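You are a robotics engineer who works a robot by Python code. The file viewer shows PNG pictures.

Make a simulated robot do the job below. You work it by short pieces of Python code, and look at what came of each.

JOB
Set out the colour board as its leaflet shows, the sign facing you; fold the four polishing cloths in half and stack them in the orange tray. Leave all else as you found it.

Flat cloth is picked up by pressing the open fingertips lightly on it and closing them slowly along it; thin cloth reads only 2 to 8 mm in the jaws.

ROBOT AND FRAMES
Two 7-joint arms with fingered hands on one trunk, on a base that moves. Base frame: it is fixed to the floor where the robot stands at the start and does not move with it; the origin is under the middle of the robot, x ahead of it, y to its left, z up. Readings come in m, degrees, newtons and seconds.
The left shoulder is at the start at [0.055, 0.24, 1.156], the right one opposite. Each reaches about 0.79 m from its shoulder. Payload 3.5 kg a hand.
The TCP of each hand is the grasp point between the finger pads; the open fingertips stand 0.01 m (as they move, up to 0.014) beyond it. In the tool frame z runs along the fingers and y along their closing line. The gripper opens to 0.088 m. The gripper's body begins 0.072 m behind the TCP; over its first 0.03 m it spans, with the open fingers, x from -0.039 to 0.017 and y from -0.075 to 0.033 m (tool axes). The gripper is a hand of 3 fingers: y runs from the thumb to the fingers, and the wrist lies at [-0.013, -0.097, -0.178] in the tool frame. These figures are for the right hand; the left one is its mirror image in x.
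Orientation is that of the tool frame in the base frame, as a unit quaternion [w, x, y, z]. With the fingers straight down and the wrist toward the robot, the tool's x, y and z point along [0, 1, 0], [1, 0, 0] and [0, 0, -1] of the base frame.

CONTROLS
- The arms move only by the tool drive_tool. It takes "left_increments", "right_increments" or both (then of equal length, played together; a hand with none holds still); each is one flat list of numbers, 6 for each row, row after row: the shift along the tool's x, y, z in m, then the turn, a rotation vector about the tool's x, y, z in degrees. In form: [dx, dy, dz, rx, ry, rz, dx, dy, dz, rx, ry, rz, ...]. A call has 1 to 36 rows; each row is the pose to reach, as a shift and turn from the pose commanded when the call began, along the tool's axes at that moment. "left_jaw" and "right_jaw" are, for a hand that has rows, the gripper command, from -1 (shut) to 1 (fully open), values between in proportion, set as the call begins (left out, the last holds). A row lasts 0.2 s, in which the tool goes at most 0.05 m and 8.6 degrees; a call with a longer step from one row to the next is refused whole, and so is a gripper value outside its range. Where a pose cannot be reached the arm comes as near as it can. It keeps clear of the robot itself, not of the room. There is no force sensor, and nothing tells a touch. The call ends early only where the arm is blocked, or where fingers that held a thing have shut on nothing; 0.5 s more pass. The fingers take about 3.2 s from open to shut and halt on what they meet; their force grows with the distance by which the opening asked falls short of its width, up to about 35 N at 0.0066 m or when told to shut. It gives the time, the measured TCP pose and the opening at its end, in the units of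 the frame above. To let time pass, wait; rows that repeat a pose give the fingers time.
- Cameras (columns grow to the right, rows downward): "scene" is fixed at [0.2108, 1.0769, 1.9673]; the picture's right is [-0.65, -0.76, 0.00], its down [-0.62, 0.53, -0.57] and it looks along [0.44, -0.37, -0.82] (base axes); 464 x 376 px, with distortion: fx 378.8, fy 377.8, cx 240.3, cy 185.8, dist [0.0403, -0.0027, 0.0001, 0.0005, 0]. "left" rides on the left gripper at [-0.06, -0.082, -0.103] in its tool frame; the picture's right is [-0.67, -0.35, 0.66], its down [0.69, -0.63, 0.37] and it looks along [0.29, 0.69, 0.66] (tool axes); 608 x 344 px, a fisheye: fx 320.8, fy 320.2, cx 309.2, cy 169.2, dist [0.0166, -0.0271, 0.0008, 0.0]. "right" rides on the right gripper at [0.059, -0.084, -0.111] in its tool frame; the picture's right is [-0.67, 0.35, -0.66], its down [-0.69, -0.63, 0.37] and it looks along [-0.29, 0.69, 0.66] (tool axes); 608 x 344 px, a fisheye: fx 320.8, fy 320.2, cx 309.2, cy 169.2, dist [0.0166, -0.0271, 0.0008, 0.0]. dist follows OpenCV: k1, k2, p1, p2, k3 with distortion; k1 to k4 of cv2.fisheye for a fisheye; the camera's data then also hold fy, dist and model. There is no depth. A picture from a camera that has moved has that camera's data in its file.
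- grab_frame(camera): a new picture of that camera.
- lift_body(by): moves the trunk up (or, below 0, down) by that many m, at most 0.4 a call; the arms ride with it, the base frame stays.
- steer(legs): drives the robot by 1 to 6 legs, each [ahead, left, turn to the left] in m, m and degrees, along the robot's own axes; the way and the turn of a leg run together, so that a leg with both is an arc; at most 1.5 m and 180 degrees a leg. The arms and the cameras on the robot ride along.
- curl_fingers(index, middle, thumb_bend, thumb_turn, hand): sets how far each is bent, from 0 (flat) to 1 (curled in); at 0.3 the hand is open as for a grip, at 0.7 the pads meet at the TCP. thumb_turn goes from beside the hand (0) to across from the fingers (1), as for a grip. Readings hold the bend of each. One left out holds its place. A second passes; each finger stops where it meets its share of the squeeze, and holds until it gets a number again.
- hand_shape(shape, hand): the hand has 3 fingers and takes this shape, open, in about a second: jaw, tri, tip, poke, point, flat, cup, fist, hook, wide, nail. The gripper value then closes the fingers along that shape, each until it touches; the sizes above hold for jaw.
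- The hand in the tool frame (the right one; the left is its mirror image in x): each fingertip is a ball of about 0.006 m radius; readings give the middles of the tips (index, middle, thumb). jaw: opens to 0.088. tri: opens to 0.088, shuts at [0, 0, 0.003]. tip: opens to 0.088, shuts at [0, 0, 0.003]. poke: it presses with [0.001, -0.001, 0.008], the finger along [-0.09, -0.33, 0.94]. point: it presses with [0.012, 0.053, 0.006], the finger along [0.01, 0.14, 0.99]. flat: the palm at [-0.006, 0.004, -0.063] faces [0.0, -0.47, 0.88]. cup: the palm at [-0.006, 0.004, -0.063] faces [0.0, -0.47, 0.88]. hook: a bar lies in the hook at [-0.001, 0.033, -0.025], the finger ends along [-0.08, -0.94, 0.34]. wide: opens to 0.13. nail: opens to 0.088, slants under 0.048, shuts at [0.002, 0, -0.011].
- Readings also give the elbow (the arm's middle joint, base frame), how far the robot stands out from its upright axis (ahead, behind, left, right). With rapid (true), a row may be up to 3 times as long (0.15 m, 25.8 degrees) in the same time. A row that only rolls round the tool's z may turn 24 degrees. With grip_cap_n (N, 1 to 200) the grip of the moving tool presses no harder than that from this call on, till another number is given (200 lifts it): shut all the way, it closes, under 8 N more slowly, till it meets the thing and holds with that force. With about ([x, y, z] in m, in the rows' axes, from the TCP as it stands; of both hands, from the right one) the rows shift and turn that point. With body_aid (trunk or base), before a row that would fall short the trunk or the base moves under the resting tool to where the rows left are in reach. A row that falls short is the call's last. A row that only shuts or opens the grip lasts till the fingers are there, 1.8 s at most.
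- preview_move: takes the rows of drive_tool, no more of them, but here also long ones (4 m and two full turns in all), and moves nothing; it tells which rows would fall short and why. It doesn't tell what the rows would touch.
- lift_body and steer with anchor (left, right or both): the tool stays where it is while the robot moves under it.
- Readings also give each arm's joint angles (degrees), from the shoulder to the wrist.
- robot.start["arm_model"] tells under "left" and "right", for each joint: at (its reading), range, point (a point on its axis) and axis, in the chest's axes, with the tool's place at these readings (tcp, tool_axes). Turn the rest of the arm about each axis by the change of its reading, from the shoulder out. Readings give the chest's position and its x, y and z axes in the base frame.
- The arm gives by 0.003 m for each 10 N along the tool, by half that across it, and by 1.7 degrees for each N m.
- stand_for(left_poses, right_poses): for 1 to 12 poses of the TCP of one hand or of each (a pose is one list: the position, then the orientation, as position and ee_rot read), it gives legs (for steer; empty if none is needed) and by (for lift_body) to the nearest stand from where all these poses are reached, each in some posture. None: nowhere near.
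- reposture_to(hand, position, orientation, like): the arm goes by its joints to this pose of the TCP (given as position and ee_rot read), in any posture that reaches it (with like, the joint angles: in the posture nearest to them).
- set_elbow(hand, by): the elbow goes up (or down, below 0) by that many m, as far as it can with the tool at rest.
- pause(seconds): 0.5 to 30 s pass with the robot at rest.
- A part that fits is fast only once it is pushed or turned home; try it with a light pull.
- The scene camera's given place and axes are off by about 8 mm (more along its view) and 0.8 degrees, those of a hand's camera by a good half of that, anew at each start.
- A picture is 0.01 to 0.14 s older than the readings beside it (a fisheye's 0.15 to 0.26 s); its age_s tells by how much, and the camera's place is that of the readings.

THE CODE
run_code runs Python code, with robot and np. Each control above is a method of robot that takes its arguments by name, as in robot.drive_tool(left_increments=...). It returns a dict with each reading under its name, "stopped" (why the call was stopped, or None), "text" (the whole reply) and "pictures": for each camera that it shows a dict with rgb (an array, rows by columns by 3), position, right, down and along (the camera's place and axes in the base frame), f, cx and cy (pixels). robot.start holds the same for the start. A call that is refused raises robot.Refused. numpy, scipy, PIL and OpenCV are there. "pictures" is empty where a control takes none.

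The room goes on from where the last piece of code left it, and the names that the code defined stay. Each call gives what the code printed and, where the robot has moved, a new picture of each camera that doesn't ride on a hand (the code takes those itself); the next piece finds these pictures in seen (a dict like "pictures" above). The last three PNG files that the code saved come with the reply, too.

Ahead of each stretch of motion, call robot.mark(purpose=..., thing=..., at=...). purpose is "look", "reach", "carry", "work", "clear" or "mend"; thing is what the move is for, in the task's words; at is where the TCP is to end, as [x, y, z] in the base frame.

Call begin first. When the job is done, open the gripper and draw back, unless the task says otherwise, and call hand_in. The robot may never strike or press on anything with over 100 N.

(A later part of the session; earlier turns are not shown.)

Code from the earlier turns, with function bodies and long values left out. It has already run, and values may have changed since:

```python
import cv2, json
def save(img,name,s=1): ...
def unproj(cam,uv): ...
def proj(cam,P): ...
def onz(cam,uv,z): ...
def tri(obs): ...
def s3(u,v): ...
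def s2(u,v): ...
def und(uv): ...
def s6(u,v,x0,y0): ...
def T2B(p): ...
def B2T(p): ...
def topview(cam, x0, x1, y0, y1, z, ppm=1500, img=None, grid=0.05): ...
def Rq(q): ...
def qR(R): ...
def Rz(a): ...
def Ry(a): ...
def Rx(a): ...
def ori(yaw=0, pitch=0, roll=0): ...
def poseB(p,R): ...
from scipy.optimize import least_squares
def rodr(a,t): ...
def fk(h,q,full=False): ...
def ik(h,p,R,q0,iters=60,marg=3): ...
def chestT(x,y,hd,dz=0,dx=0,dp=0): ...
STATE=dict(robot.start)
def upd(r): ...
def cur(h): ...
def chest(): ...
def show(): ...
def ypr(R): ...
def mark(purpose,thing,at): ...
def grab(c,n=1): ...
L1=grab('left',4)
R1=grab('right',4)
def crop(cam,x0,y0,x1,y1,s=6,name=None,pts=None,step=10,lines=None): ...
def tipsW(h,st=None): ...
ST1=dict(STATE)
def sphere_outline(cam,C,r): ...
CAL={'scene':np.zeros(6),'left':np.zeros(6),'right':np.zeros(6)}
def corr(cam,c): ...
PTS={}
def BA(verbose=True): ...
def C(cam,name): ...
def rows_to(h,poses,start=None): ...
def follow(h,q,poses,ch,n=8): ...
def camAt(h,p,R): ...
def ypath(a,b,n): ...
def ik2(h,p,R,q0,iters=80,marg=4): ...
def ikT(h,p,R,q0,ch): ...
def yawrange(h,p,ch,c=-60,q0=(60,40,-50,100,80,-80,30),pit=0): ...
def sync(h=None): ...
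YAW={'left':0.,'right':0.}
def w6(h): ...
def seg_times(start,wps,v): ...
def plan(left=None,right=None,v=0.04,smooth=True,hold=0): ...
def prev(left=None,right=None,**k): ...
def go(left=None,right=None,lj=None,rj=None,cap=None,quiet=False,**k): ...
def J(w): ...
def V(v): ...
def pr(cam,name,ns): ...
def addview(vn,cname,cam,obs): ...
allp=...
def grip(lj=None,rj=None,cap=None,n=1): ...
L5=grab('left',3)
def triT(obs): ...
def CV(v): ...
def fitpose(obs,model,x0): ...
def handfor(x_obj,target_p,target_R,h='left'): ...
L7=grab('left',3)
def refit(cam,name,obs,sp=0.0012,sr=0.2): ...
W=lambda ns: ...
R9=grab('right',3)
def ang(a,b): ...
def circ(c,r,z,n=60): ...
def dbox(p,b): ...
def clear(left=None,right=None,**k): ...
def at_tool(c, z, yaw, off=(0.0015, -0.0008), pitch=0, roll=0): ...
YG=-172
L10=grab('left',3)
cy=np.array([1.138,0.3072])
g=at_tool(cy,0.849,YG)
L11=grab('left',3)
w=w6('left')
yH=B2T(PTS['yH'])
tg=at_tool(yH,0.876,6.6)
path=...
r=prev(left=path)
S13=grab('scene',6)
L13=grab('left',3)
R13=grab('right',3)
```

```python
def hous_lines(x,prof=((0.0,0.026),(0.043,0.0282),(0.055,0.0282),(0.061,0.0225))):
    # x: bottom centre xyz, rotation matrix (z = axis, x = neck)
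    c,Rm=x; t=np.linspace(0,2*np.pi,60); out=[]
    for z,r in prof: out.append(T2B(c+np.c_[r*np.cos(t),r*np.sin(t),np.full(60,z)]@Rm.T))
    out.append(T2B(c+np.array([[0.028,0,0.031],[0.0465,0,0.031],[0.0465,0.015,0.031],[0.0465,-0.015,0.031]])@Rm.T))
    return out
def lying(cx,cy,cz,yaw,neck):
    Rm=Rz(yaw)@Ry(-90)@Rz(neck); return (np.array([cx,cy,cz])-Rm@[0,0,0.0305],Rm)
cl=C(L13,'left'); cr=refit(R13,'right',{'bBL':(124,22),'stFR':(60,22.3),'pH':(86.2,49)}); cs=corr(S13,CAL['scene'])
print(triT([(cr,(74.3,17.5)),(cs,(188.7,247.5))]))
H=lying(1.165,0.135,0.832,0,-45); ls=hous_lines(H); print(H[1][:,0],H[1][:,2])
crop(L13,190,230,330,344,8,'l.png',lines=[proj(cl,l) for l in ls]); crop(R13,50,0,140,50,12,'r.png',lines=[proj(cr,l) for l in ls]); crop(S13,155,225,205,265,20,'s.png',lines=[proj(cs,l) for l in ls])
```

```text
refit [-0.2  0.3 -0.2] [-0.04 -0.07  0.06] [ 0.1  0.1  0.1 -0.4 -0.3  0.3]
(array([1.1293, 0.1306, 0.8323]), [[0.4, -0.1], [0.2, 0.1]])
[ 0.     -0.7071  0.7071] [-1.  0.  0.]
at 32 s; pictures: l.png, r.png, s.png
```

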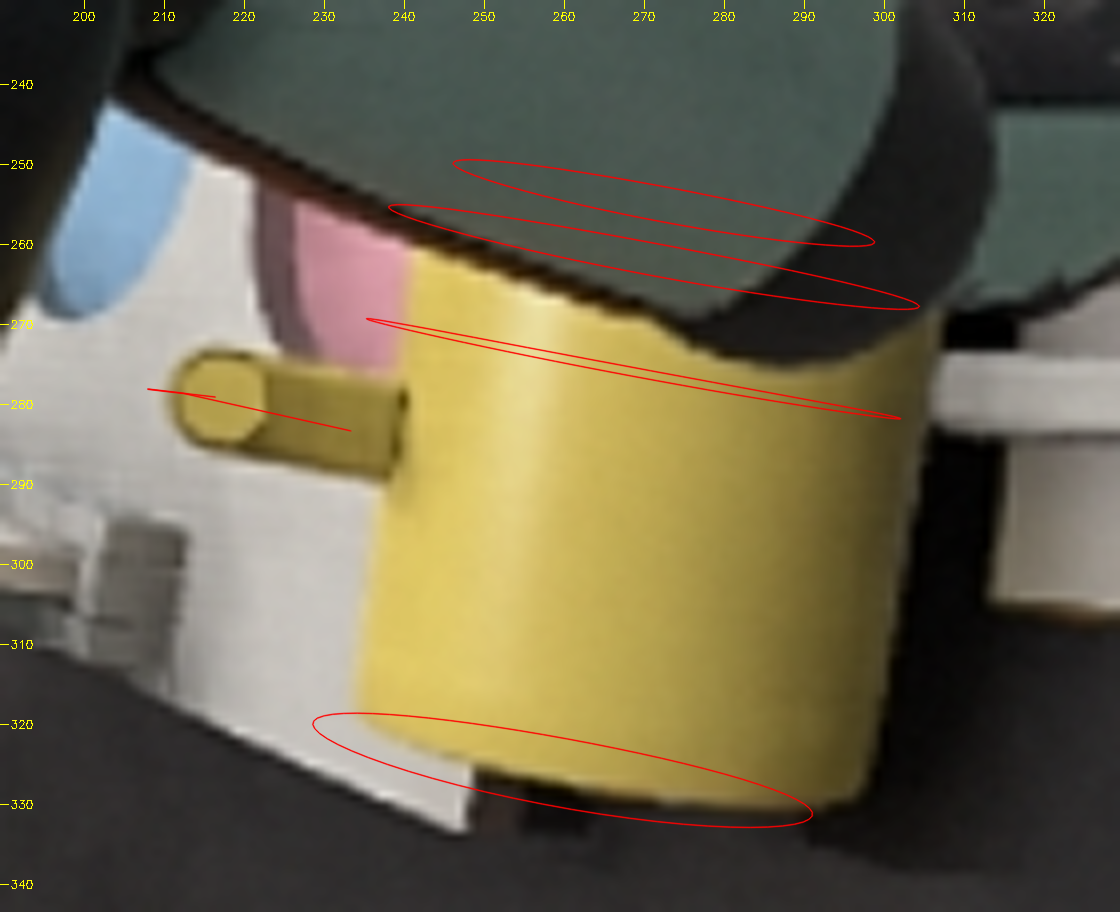

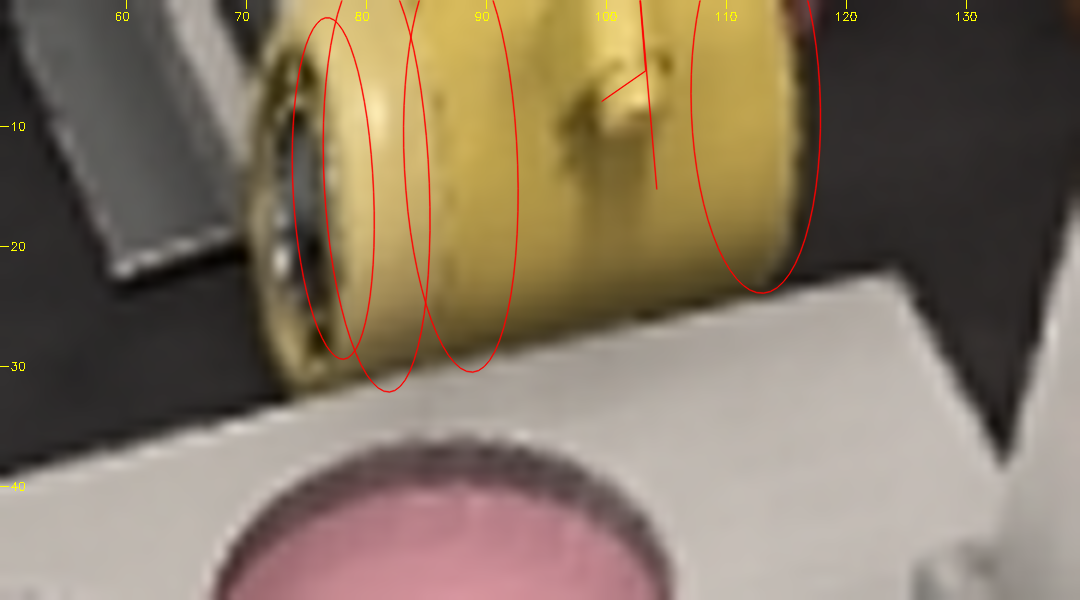

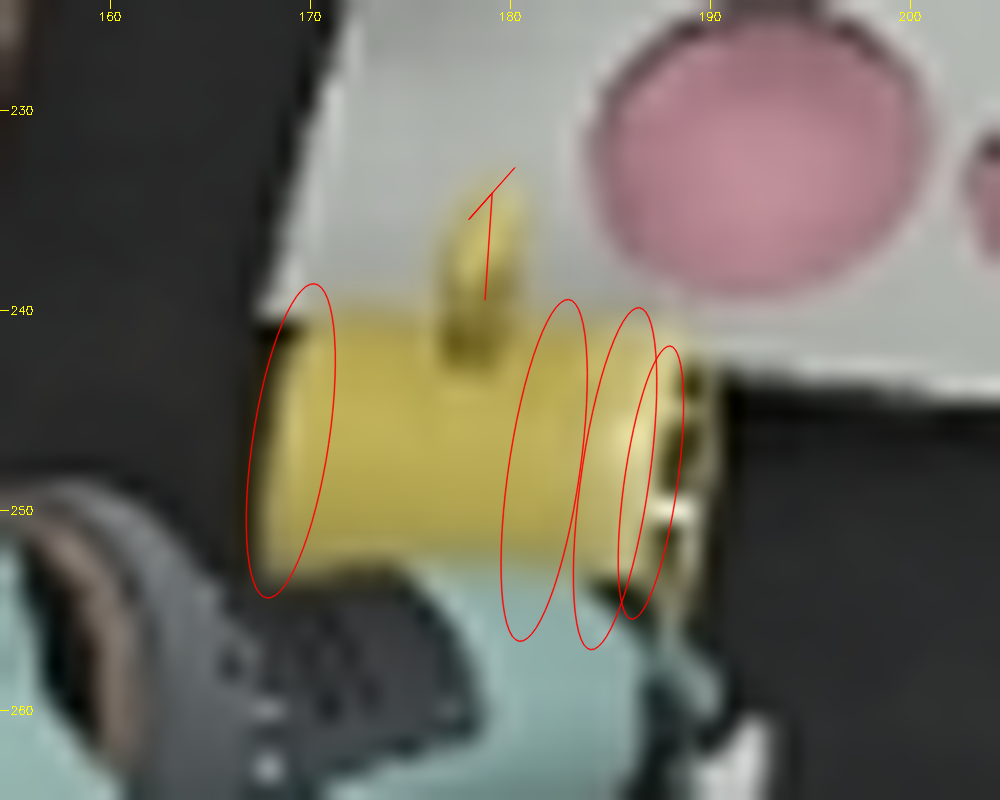

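```python
def sdf_h(P,prof):
    r0,r1,Hh,fil=prof; z=P[...,2]; r=np.hypot(P[...,0],P[...,1])
    rr=r0+(r1-r0)*np.clip(z/(Hh-fil),0,1)
    a=r-(rr-fil); b=z-(Hh-fil)
    d=np.hypot(np.maximum(a,0),np.maximum(b,0))+np.minimum(np.maximum(a,b),0)-fil
    return np.where((z<0)&(d>0),np.hypot(d,z),np.maximum(d,-z))
def silres(cam,uv,c,Rm,prof):
    d=B2T(unproj(cam,uv)); o=B2T(cam['position']); t0=d@(c+Rm@[0,0,0.03]-o)
    t=t0[:,None]+np.linspace(-0.05,0.05,201)[None]
    P=(o+d[:,None,:]*t[...,None]-c)@Rm
    return sdf_h(P,prof).min(1)*1000
A10=[(326,245),(331,222),(341,208),(366,197),(390,201),(420,221),(436,238),(440.5,256),(434,278),(420,290),(402,293.5),(384,292)]
A2=[(385.3,215),(392,193),(408,179.5),(424,176),(441,181),(455,195),(467,210),(471,225),(467,240),(440,257.5),(425,254.5),(405,248),(391,236)]
A1=[(484,174),(491,151),(506,138.5),(523,134.3),(543,141),(555,155),(558.7,172),(557.5,196),(527,228),(510,222),(497,206),(487.5,191)]
ZT=0.8015
f=lambda x: np.r_[silres(CV('L10'),A10,np.array([x[0],x[1],ZT]),np.eye(3),x[4:]),silres(CV('L2'),A2,np.array([x[0],x[1],ZT]),np.eye(3),x[4:]),silres(CV('L1'),A1,np.array([x[2],x[3],ZT]),np.eye(3),x[4:])]
s=least_squares(f,[1.1376,0.3067,1.0284,0.2538,0.026,0.028,0.063,0.005],x_scale=0.001,diff_step=1e-4); print(s.x,s.fun.round(1)); PROF=s.x[4:]
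B13=[(241,260),(238.5,277),(235.5,300),(234.3,318),(240,322.5),(250,326),(270,330),(288,331),(297,329),(300,318),(303.5,296),(307,272)]
BR=[(70.5,15),(72,28),(116,10),(115,20),(114.5,0),(73,3)]; BS=[(170,240.5),(175,240.2),(183,240.5),(189,241),(190.5,246),(189.5,252),(167.5,251),(170,253.3),(168.5,244)]
def f(x):
    c,Rm=lying(x[0],x[1],x[2],x[3]*100,0)
    return np.r_[silres(cl,B13,c,Rm,PROF),silres(cr,BR,c,Rm,PROF),0.5*silres(cs,BS,c,Rm,PROF)]
s=least_squares(f,[1.161,0.135,0.83,0.06],x_scale=0.001,diff_step=1e-4); print(s.x,s.fun.round(1))
```

```text
[1.1373 0.307  1.0282 0.2539 0.0269 0.0285 0.0714 0.0167] [-0.8  0.1  0.6  0.1 -0.2  0.1 -0.8 -0.3  0.3  0.2  0.1 -0.3 -0.   0.2  0.1  0.2  0.2  0.4  0.5 -0.2 -0.5 -0.1  0.5  0.6  0.4 -0.2  0.1 -0.3 -0.1 -0.3 -0.2
 -0.6  0.1 -0.  -0.3 -0.2 -0.4]
[1.1645 0.1361 0.8282 0.0227] [-0.1 -0.  -0.  -0.9 -1.1 -0.6 -0.3 -0.6 -0.7  0.2  0.1 -0.3 -3.6 -2.1 -1.6 -1.6 -1.4 -0.9 -0.8 -0.7 -0.5  0.4 -1.2 -2.  -0.4 -3.3 -0.6]
at 32 s; pictures: none, as the robot has not moved
```

```python
def sdf_h(P,prof):
    # convex polygon profile [(z,r)...] bottom to top
    z=P[...,2]; r=np.hypot(P[...,0],P[...,1]); pr_=np.asarray(prof)
    d=np.maximum(pr_[0,0]-z,z-pr_[-1,0])
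    for (z0,r0),(z1,r1) in zip(pr_[:-1],pr_[1:]):
        n=np.array([z1-z0,-(r1-r0)]); n=n/np.linalg.norm(n); d=np.maximum(d,(r-r0)*n[0]+(z-z0)*n[1])
    return d
def mk(x): return [(0,x[0]),(0.045,x[1]),(x[4]-0.005,x[2]),(x[4],x[3])]
def f(x):
    pf=mk(x[4:9]); c,Rm=lying(x[9],x[10],x[11],x[12]*100,0)
    return np.r_[silres(CV('L10'),A10,np.array([x[0],x[1],ZT]),np.eye(3),pf),silres(CV('L2'),A2,np.array([x[0],x[1],ZT]),np.eye(3),pf),silres(CV('L1'),A1,np.array([x[2],x[3],ZT]),np.eye(3),pf),
      silres(cl,B13,c,Rm,pf),silres(cr,BR,c,Rm,pf),0.5*silres(cs,BS,c,Rm,pf)]
s=least_squares(f,[1.1376,0.3067,1.0284,0.2538,0.026,0.0285,0.028,0.025,0.063,1.161,0.135,0.83,0.05],x_scale=0.001,diff_step=1e-4); print(s.x,s.fun.round(1)); PROF=mk(s.x[4:9]); LY=s.x[9:].copy()
ls=hous_lines((np.array([s.x[0],s.x[1],ZT]),Rz(181)),PROF)
crop(L10,310,170,450,310,8,'l.png',lines=[proj(CV('L10'),l) for l in ls])
crop(L11,260,140,430,320,7,'a.png',lines=[proj(C(L11,'left'),l) for l in ls])
```

```text
[1.1373 0.307  1.028  0.254  0.0266 0.0284 0.0283 0.0265 0.063  1.163  0.1354 0.8274 0.0101] [-0.6  0.2  0.6  0.1 -0.   0.2 -0.5 -0.2  0.5  0.4  0.4 -0.3 -0.2  0.1 -0.   0.2  0.2  0.3  0.7  0.1 -0.4  0.1  0.6  0.9  0.4 -0.2  0.2 -0.2 -0.1 -0.1 -0.3
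 -0.5  0.1  0.1 -0.1 -0.3 -0.3  0.5  0.3  0.2 -0.6  0.3  0.7  0.9  0.4  0.   0.7  0.  -0.7  0.1  0.2 -0.4 -0.6 -0.2 -0.9 -0.2 -0.8 -0.6  0.2  0.5  0.1  0.2
 -2.7  0.1]
at 32 s; pictures: l.png, a.png
```

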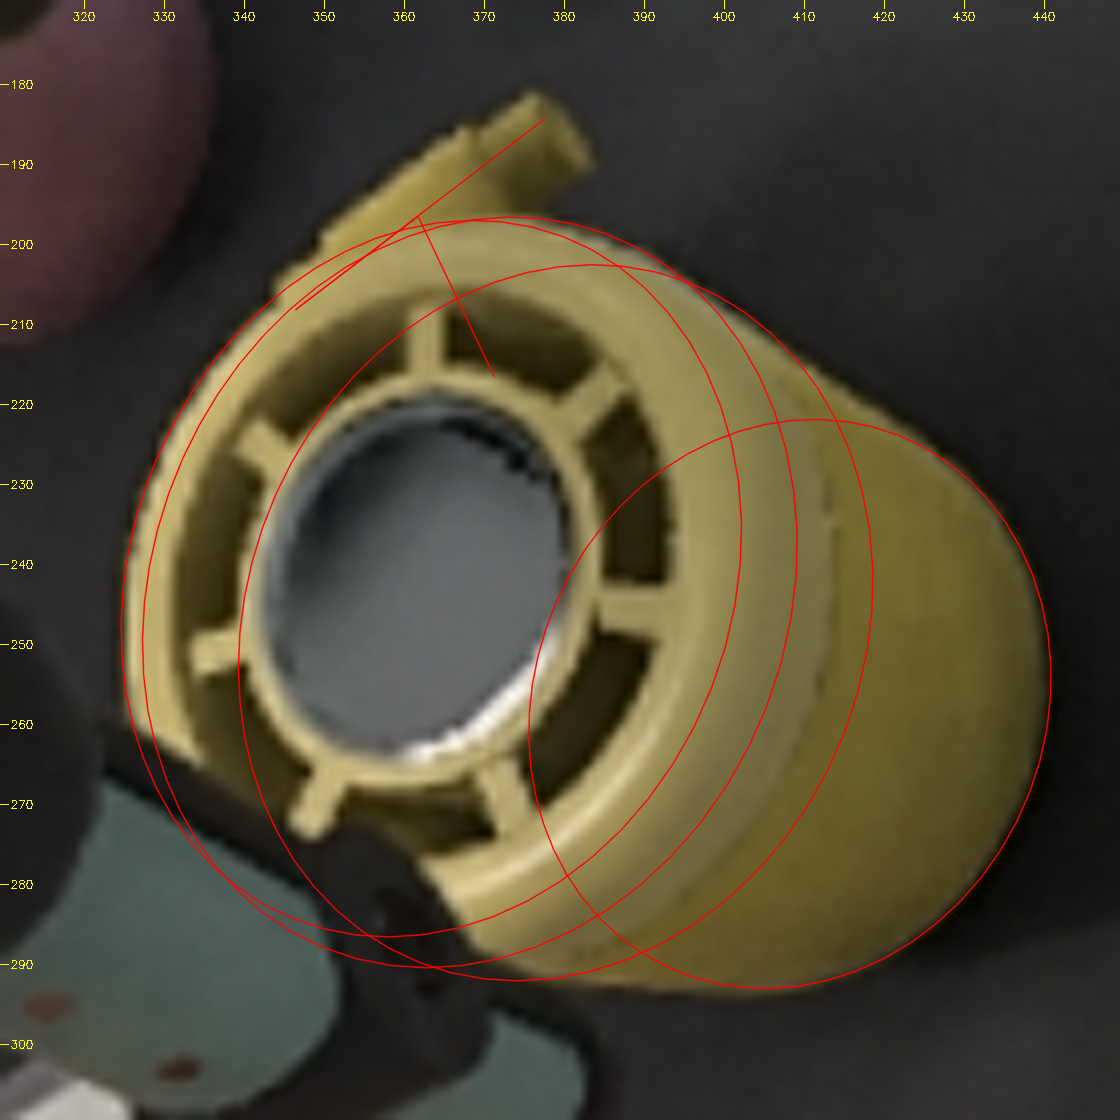

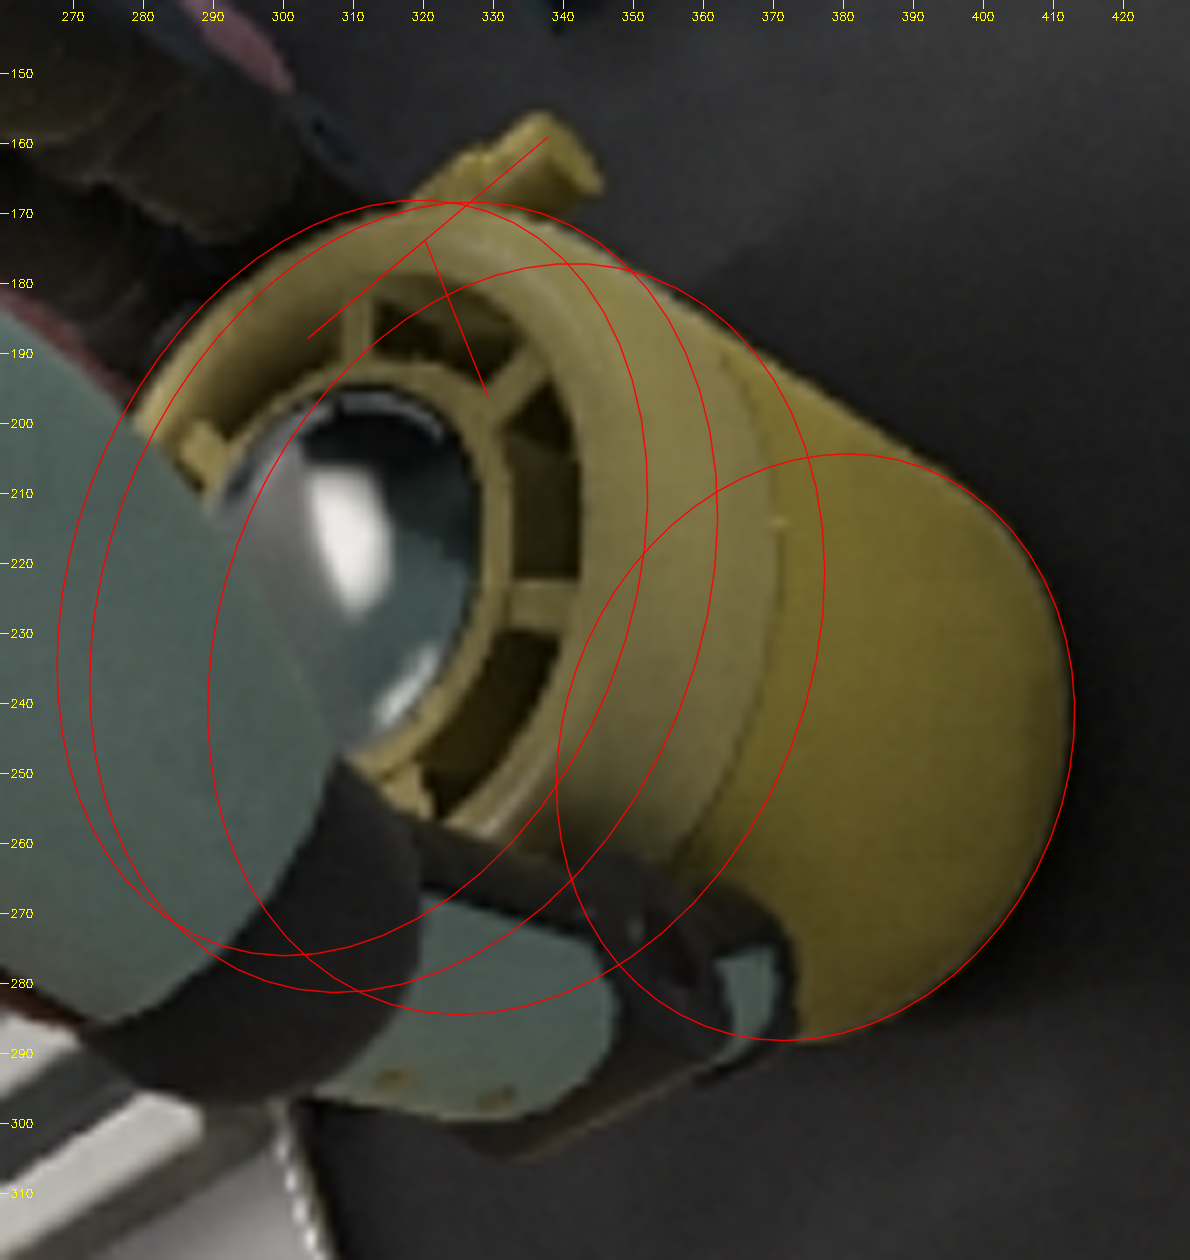

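```python
def toolcam(h):
    cam=C(L1 if h=='left' else R1,h); p1=np.array(ST1[h+'_position']); Rr=Rq(ST1[h+'_ee_rot'])
    o=dict(cam); o['position']=Rr.T@(cam['position']-p1)
    for k in('right','down','along'): o[k]=Rr.T@cam[k]
    return o
TC={h:toolcam(h) for h in('left','right')}; print(TC['left']['position'],TC['right']['position'])
def onx(uv,x,h='left'):
    d=unproj(TC[h],uv); t=(x-TC[h]['position'][0])/d[:,0]; return TC[h]['position']+d*t[:,None]
# grid of tool plane x=0 on pictures
def gridl(x=0):
    ls=[]
    for y in np.arange(-0.06,0.061,0.01): ls.append(proj(TC['left'],[(x,y,z) for z in np.linspace(-0.07,0.01,20)]))
    for z in np.arange(-0.07,0.011,0.01): ls.append(proj(TC['left'],[(x,y,z) for y in np.linspace(-0.06,0.06,20)]))
    return ls
def sideview(cam,x=0,ppm=6000):
    ys=np.arange(-0.07,0.07,1/ppm); zs=np.arange(-0.08,0.03,1/ppm); Y,Z=np.meshgrid(ys,zs)
    uv=proj(TC['left'],np.c_[np.full(Y.size,x),Y.ravel(),Z.ravel()]).astype(np.float32).reshape(*Y.shape,2)
    im=(255*(cam['rgb']/255.)**0.6).astype(np.uint8)
    o=np.ascontiguousarray(cv2.remap(im,uv[...,0],uv[...,1],cv2.INTER_CUBIC))
    for y in np.arange(-0.06,0.061,0.02): c=int((y+0.07)*ppm); cv2.line(o,(c,0),(c,o.shape[0]),(255,0,0),1)
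    for z in np.arange(-0.06,0.021,0.02): c=int((z+0.08)*ppm); cv2.line(o,(0,c),(o.shape[1],c),(255,0,0),1)
    return o
save(np.vstack([np.hstack([sideview(L1),sideview(L11)]),np.hstack([sideview(L5),sideview(L7)])]),'a.png')
crop(R9,120,0,200,60,12,'r.png')
```

```text
[-0.058 -0.09  -0.122] [ 0.0608 -0.0854 -0.1147]
at 32 s; pictures: a.png, r.png
```

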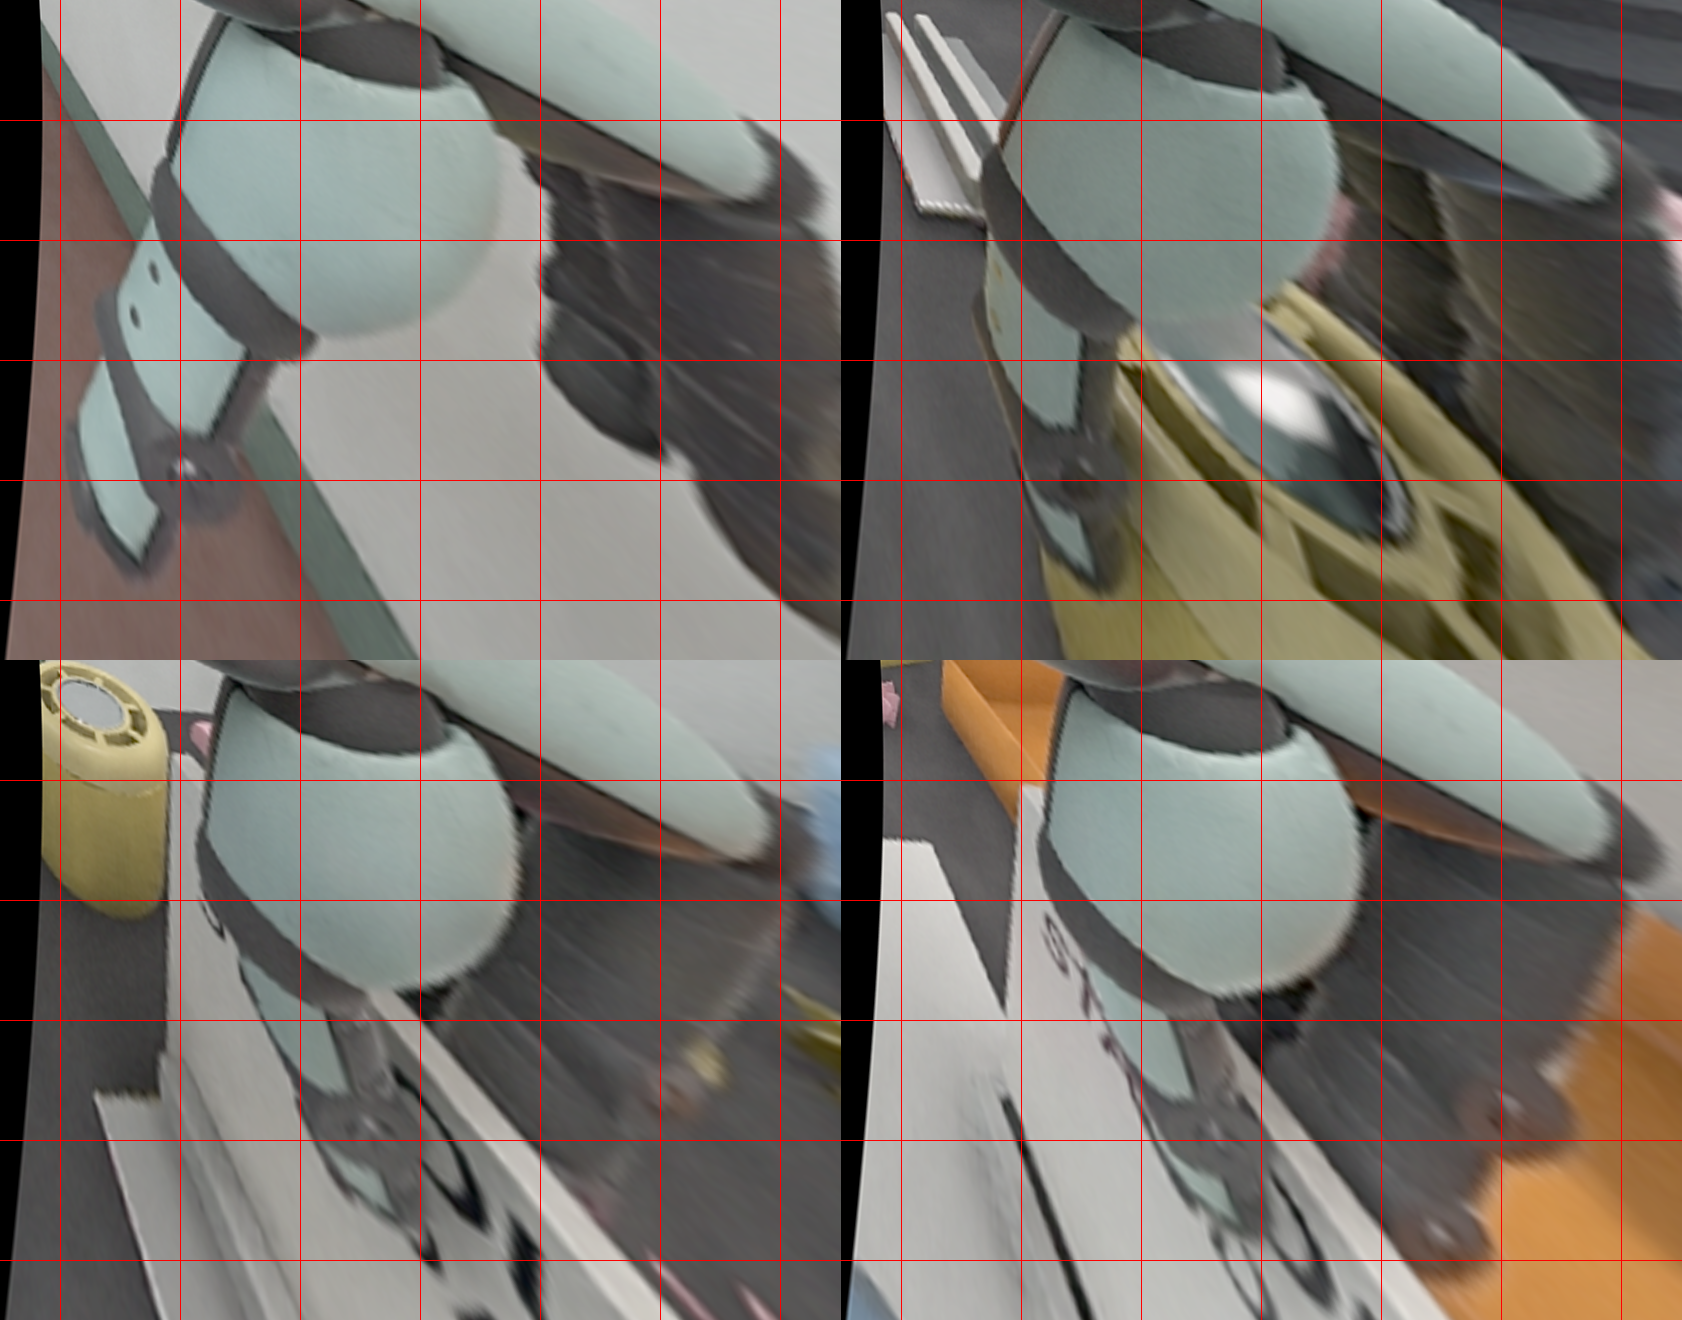

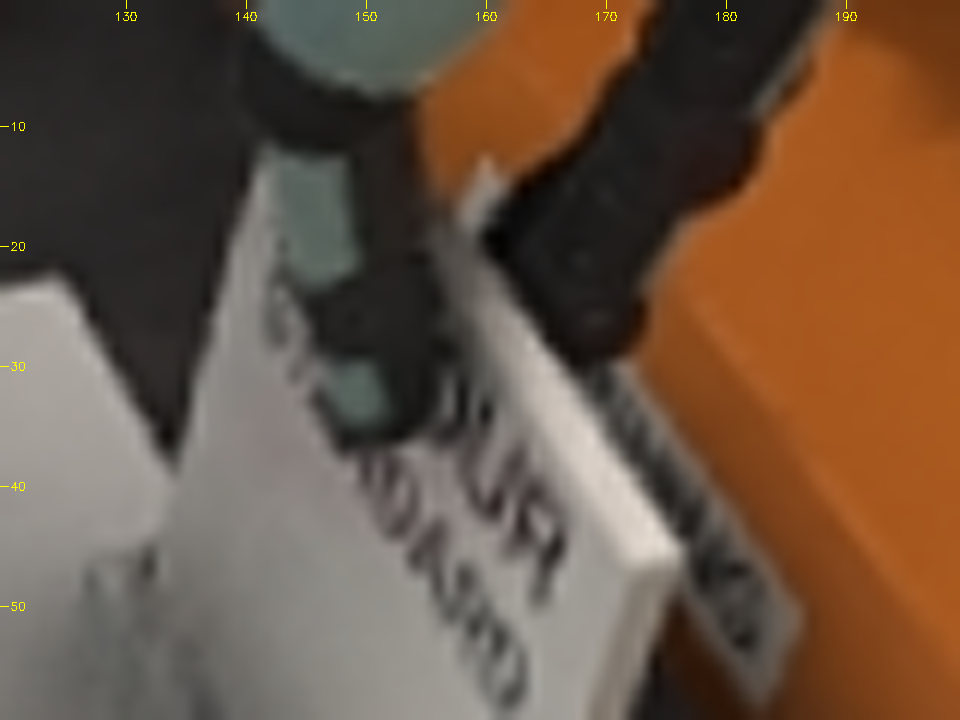

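```python
def tool_at(c,yaw,pitch,roll,off=(0.002,-0.0005,0.003),back=0):
    R=ori(yaw,pitch,roll); p=np.array(c)-R@(np.array(off)+[0,0,back]); return (p[0],p[1],p[2],yaw,pitch,roll)
PK=(1.149,0.1352,0.8293); OR=(-88.7,4,27)
g=tool_at(PK,*OR); hv=tool_at(PK,*OR,back=0.05); print(np.array(g),np.array(hv))
prev(left=[(1.12,0.19,0.89),hv,g])
mark('mend','the fallen yellow housing',g[:3])
go(left=[(1.12,0.19,0.893,-112,2,14),hv],lj=J(0.075),v=0.011,hold=2)
L14=grab('left',3); R14=grab('right',3); print(STATE['left_fingertips'])
ls=hous_lines(lying(LY[0],LY[1],LY[2],LY[3]*100,-45),PROF)
crop(L14,220,100,560,344,4,'l.png',lines=[proj(C(L14,'left'),l) for l in ls],pts=pr(L14,'left',allp),step=20); crop(R14,0,0,200,100,6,'r.png')
```

```text
[  1.1459   0.1348   0.8311 -88.7      4.      27.    ] [  1.1231   0.1373   0.8755 -88.7      4.      27.    ]
11 rows: every row is in reach
left 
left at [1.1231 0.1371 0.8759] [-89.    4.2  27. ] err mm [-0.  -0.2  0.4] w 0.0769 q [ 42.  64. -49. 119.  80. -46. -26.] elb [0.88 0.48 1.06] t 34.9
[[-0.005, 0.0424, 0.0037], [0.0088, 0.0428, 0.0036], [-0.0005, -0.0434, 0.0022]]
at 35 s; pictures: scene, l.png, r.png
```

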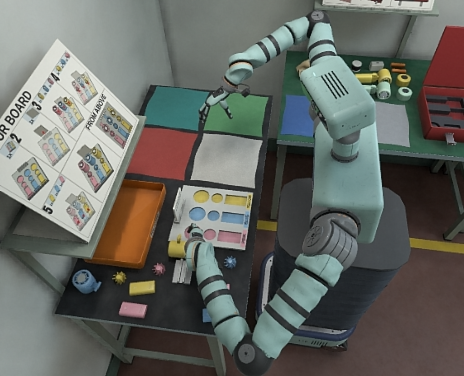

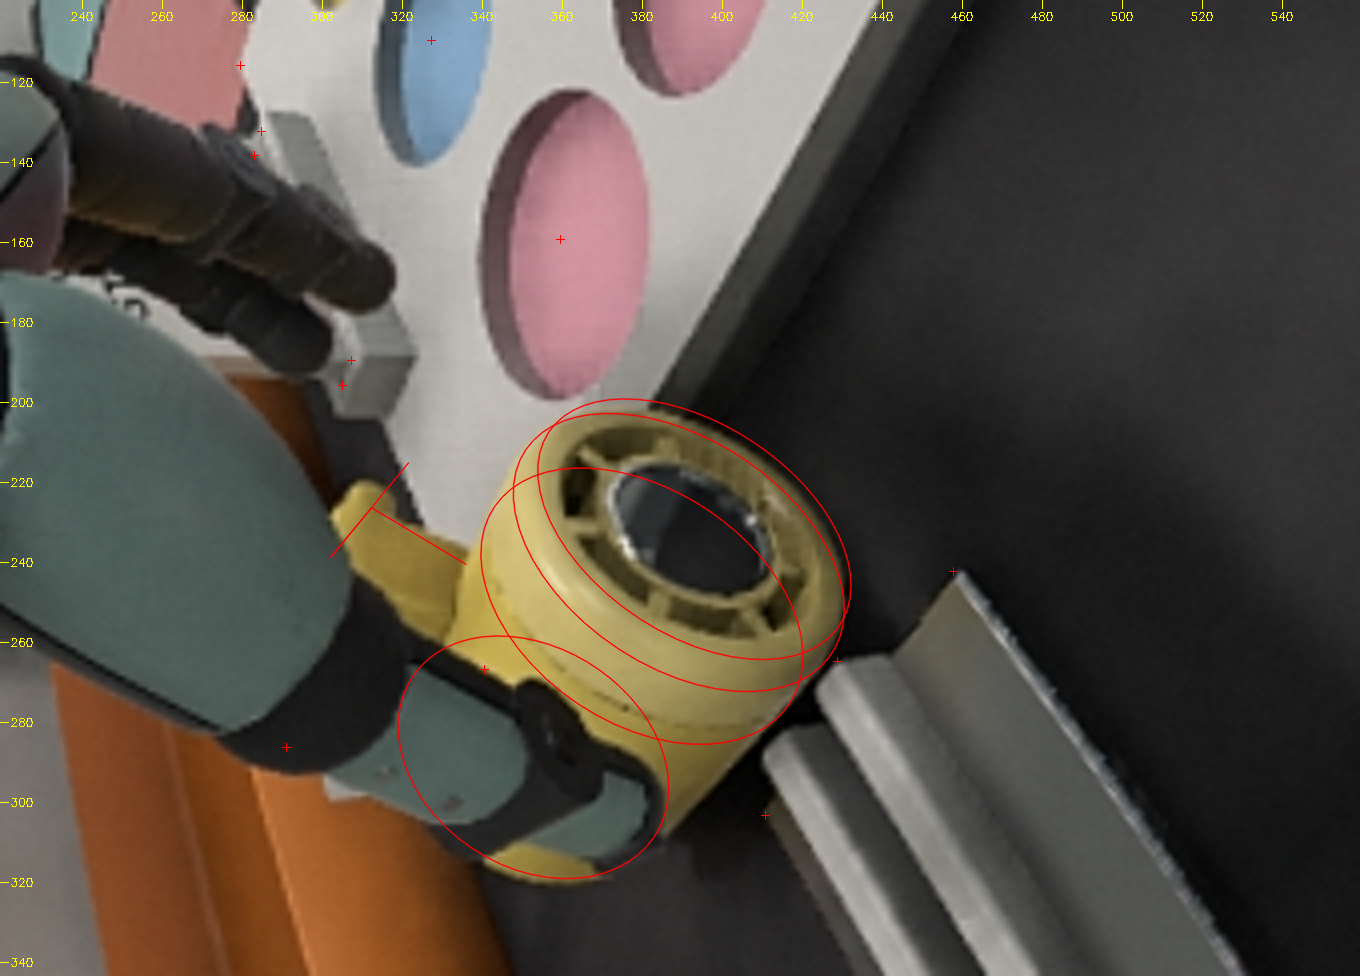

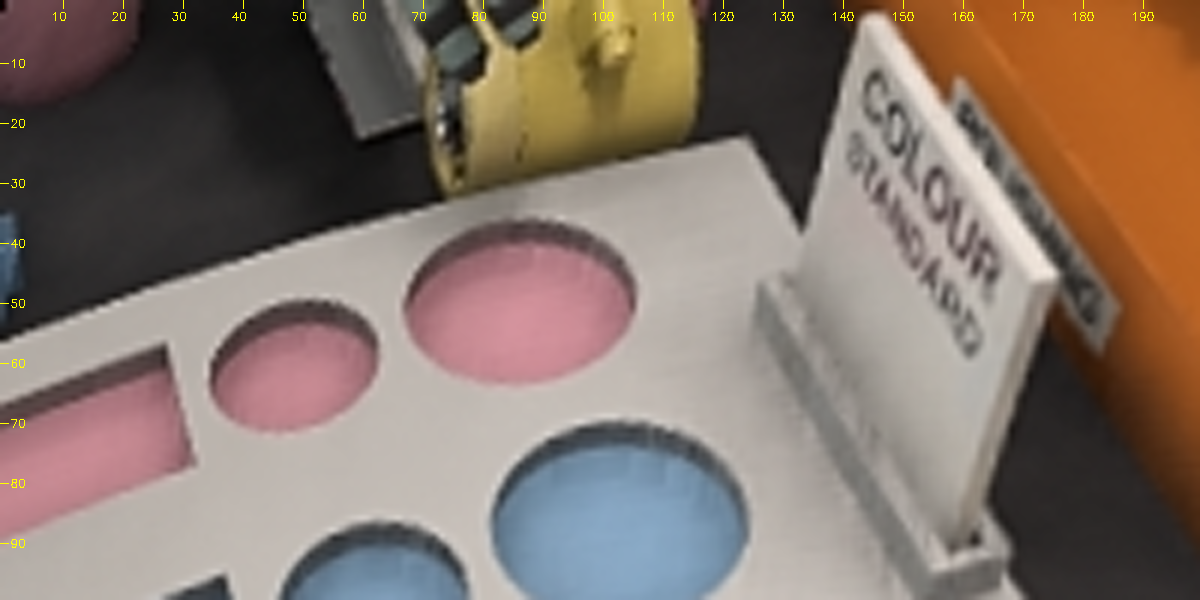

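```python
c14=refit(L14,'left',{'stFR':(459.5,242),'stBR':(411.5,303),'pH':(360.3,159.5),'ribR':(429.5,264.3)})
print(triT([(c14,(392.3,231.8)),(cr,(74.3,17.5)),(cs,(188.7,247.5))]))
B14=[(347,217),(355,205.5),(370,200.5),(390,203.5),(410,214),(425,231),(431,250),(426,267),(410,288),(388,308),(355,320.5),(339,236),(333,255)]
def f(x):
    pf=mk(x[4:9]); c,Rm=lying(x[9],x[10],x[11],x[12]*100,0); Rm=Ry(x[13]*100)@Rm; c=x[9:12]-Rm@[0,0,0.0305]
    return np.r_[silres(CV('L10'),A10,np.array([x[0],x[1],ZT]),np.eye(3),pf),silres(CV('L2'),A2,np.array([x[0],x[1],ZT]),np.eye(3),pf),silres(CV('L1'),A1,np.array([x[2],x[3],ZT]),np.eye(3),pf),
      silres(cl,B13,c,Rm,pf),silres(cr,BR,c,Rm,pf),0.3*silres(cs,BS,c,Rm,pf),1.5*silres(c14,B14,c,Rm,pf)]
s=least_squares(f,[1.1376,0.3067,1.0284,0.2538,0.026,0.0285,0.028,0.025,0.063,1.161,0.135,0.83,0.05,0.01],x_scale=0.001,diff_step=1e-4); print(s.x,s.fun[37:].round(1))
print(triT([(c14,(311,223.5)),(cr,(102,7))]),triT([(cl,(217,279.5)),(c14,(298,245))]))
```

```text
refit [-0.5  0.3 -0. ] [ 0.03 -0.02 -0.01] [-0.6 -0.1  0.1  0.1  0.  -0.3  0.4  0.2]
(array([1.1304, 0.1331, 0.8306]), [[-2.1, -4.9], [0.6, -0.3], [-0.2, 0.9]])
[1.1372 0.307  1.0281 0.254  0.0266 0.0284 0.0286 0.0265 0.0627 1.1631 0.1368 0.8282 0.0277 0.0099] [-0.2  0.2  0.7  0.3 -0.3  0.3  0.8  0.6 -0.4 -0.4 -0.4 -0.5 -0.1  0.4 -0.6 -0.4 -0.6 -1.3 -0.2 -0.1 -0.2  0.2  0.6  0.2  0.  -1.8 -0.1  0.3  2.   0.6 -0.2
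 -0.7 -1.5 -0.6  0.7  2.1 -0.3 -0.1 -0.3 -2.3]
(array([1.1622, 0.1014, 0.8624]), [[-0.7, 0.5], [-0.3, 0.3]]) (array([1.1639, 0.1186, 0.8732]), [[-2.9, -0.5], [3.4, 1.4]])
at 35 s; pictures: none, as the robot has not moved
```

```python
def edgefit(cam,pose_fn,x0,prof,maskfn,iters=3,show=None):
    pass
x=s.x; pf=mk(x[4:9]); c,Rm=lying(x[9],x[10],x[11],x[12]*100,-35); 
ls=hous_lines((c,Rm),pf+[(0.061,0.0125)])
im=(255*(L14['rgb']/255.)**0.7).astype(np.uint8)
crop(im,290,185,450,335,8,'l.png',lines=[proj(c14,l) for l in ls],pts=B14)
```

```text
at 35 s; pictures: l.png
```

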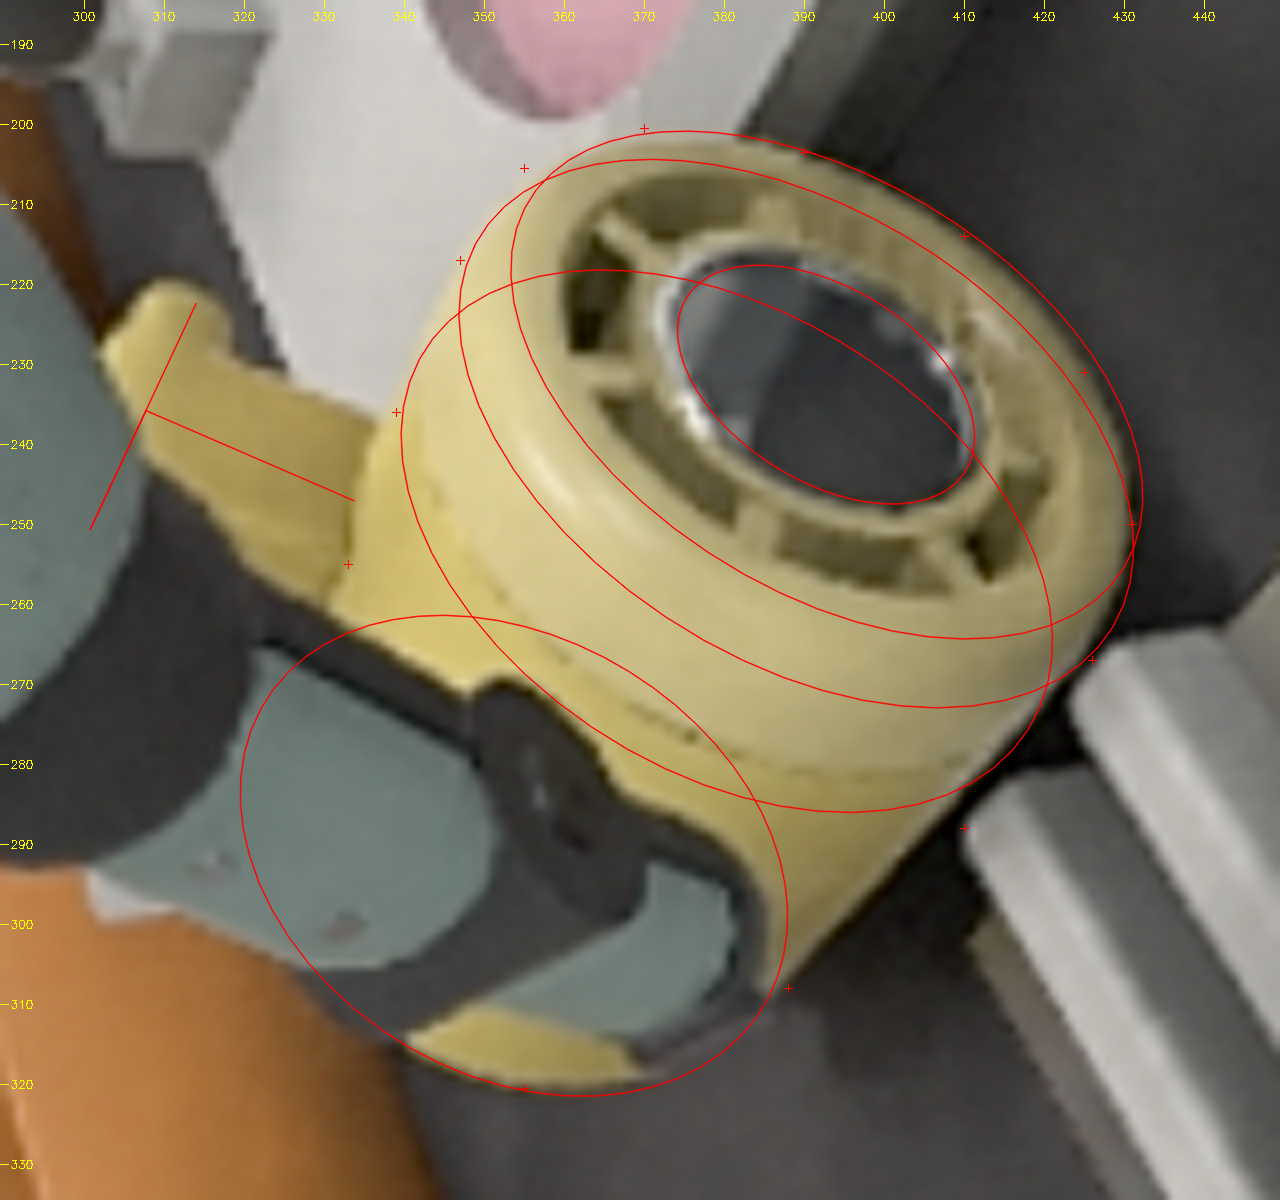

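```python
PK=(1.149,0.1358,0.8288); g=tool_at(PK,*OR)
go(left=[g],v=0.014)
La=grab('left',2)
grip(lj=-1,cap=8)
Lb=grab('left',2); print(STATE['left_bend'])
upd(robot.pause(seconds=0.6)); print(STATE['left_gripper_width'],STATE['left_fingertips'],cur('left')[0])
Lc=grab('left',2)
save(np.hstack([crop(x,240,140,430,330,3) for x in(La,Lb,Lc)]),'l.png')
Ra=grab('right',2); crop(Ra,40,0,160,60,9,'r.png')
```

```text
left at [1.1455 0.1357 0.8304] [-88.6   4.2  26.9] err mm [-0.3  0.4 -0.2] w 0.0769 q [ 42.  58. -51. 110.  79. -42. -35.] elb [0.89 0.46 1.03] t 36.2
left grip w 0.0499 at [1.1456 0.1355 0.8303] [-88.6   4.1  26.9] tips [[-0.0048, 0.03, 0.0028], [0.0088, 0.0299, 0.0034], [0.0016, -0.0341, 0.0021]] t 38.3
[0.48, 0.48, 0.47, 1.0]
0.0505 [[-0.0048, 0.03, 0.0028], [0.0088, 0.0299, 0.0034], [0.0007, -0.0339, 0.0028]] [1.1455 0.1354 0.8305]
at 39 s; pictures: scene, l.png, r.png
```

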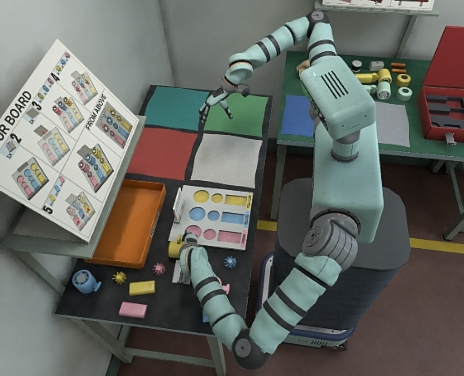

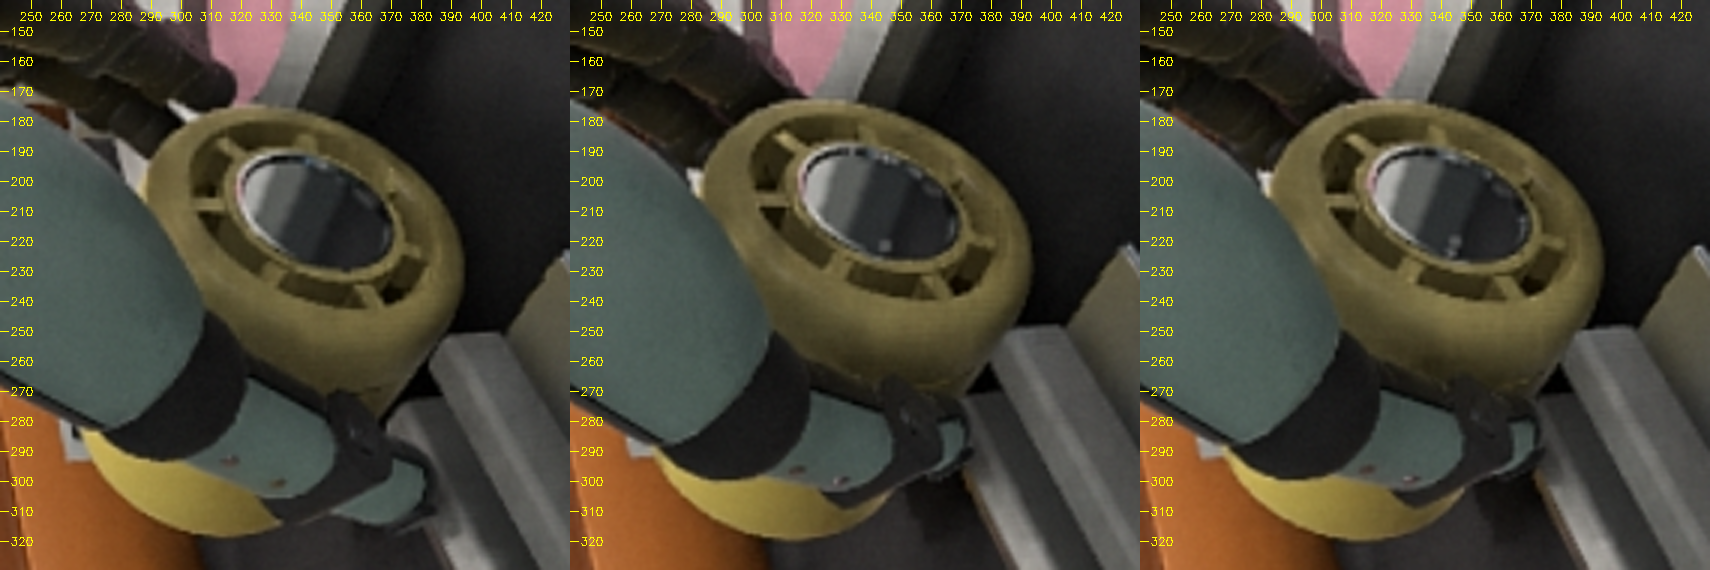

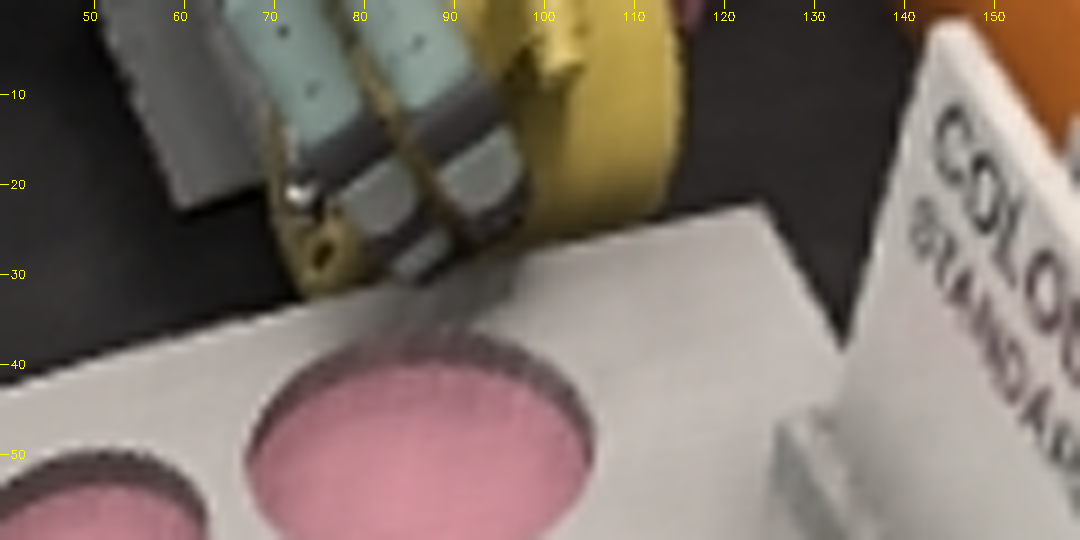

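```python
w=w6('left')
go(left=[(w[0],w[1],w[2]+0.008)],v=0.003,smooth=False)
print(STATE['left_fingertips'],STATE['left_bend'])
Ld=grab('left',2)
save(np.hstack([crop(x,240,140,430,330,4) for x in(Lc,Ld)]),'l.png')
Ra=grab('right',2); crop(Ra,40,0,160,60,9,'r.png')
```

```text
left at [1.1454 0.1352 0.8379] [-88.6   4.1  26.9] err mm [-0.5 -0.1 -0.7] w 0.0508 q [ 42.  59. -51. 111.  80. -43. -34.] elb [0.89 0.46 1.03] t 39.8
[[-0.0048, 0.03, 0.0028], [0.0088, 0.0299, 0.0034], [0.0002, -0.0337, 0.0033]] [0.48, 0.48, 0.46, 1.0]
at 40 s; pictures: scene, l.png, r.png
```

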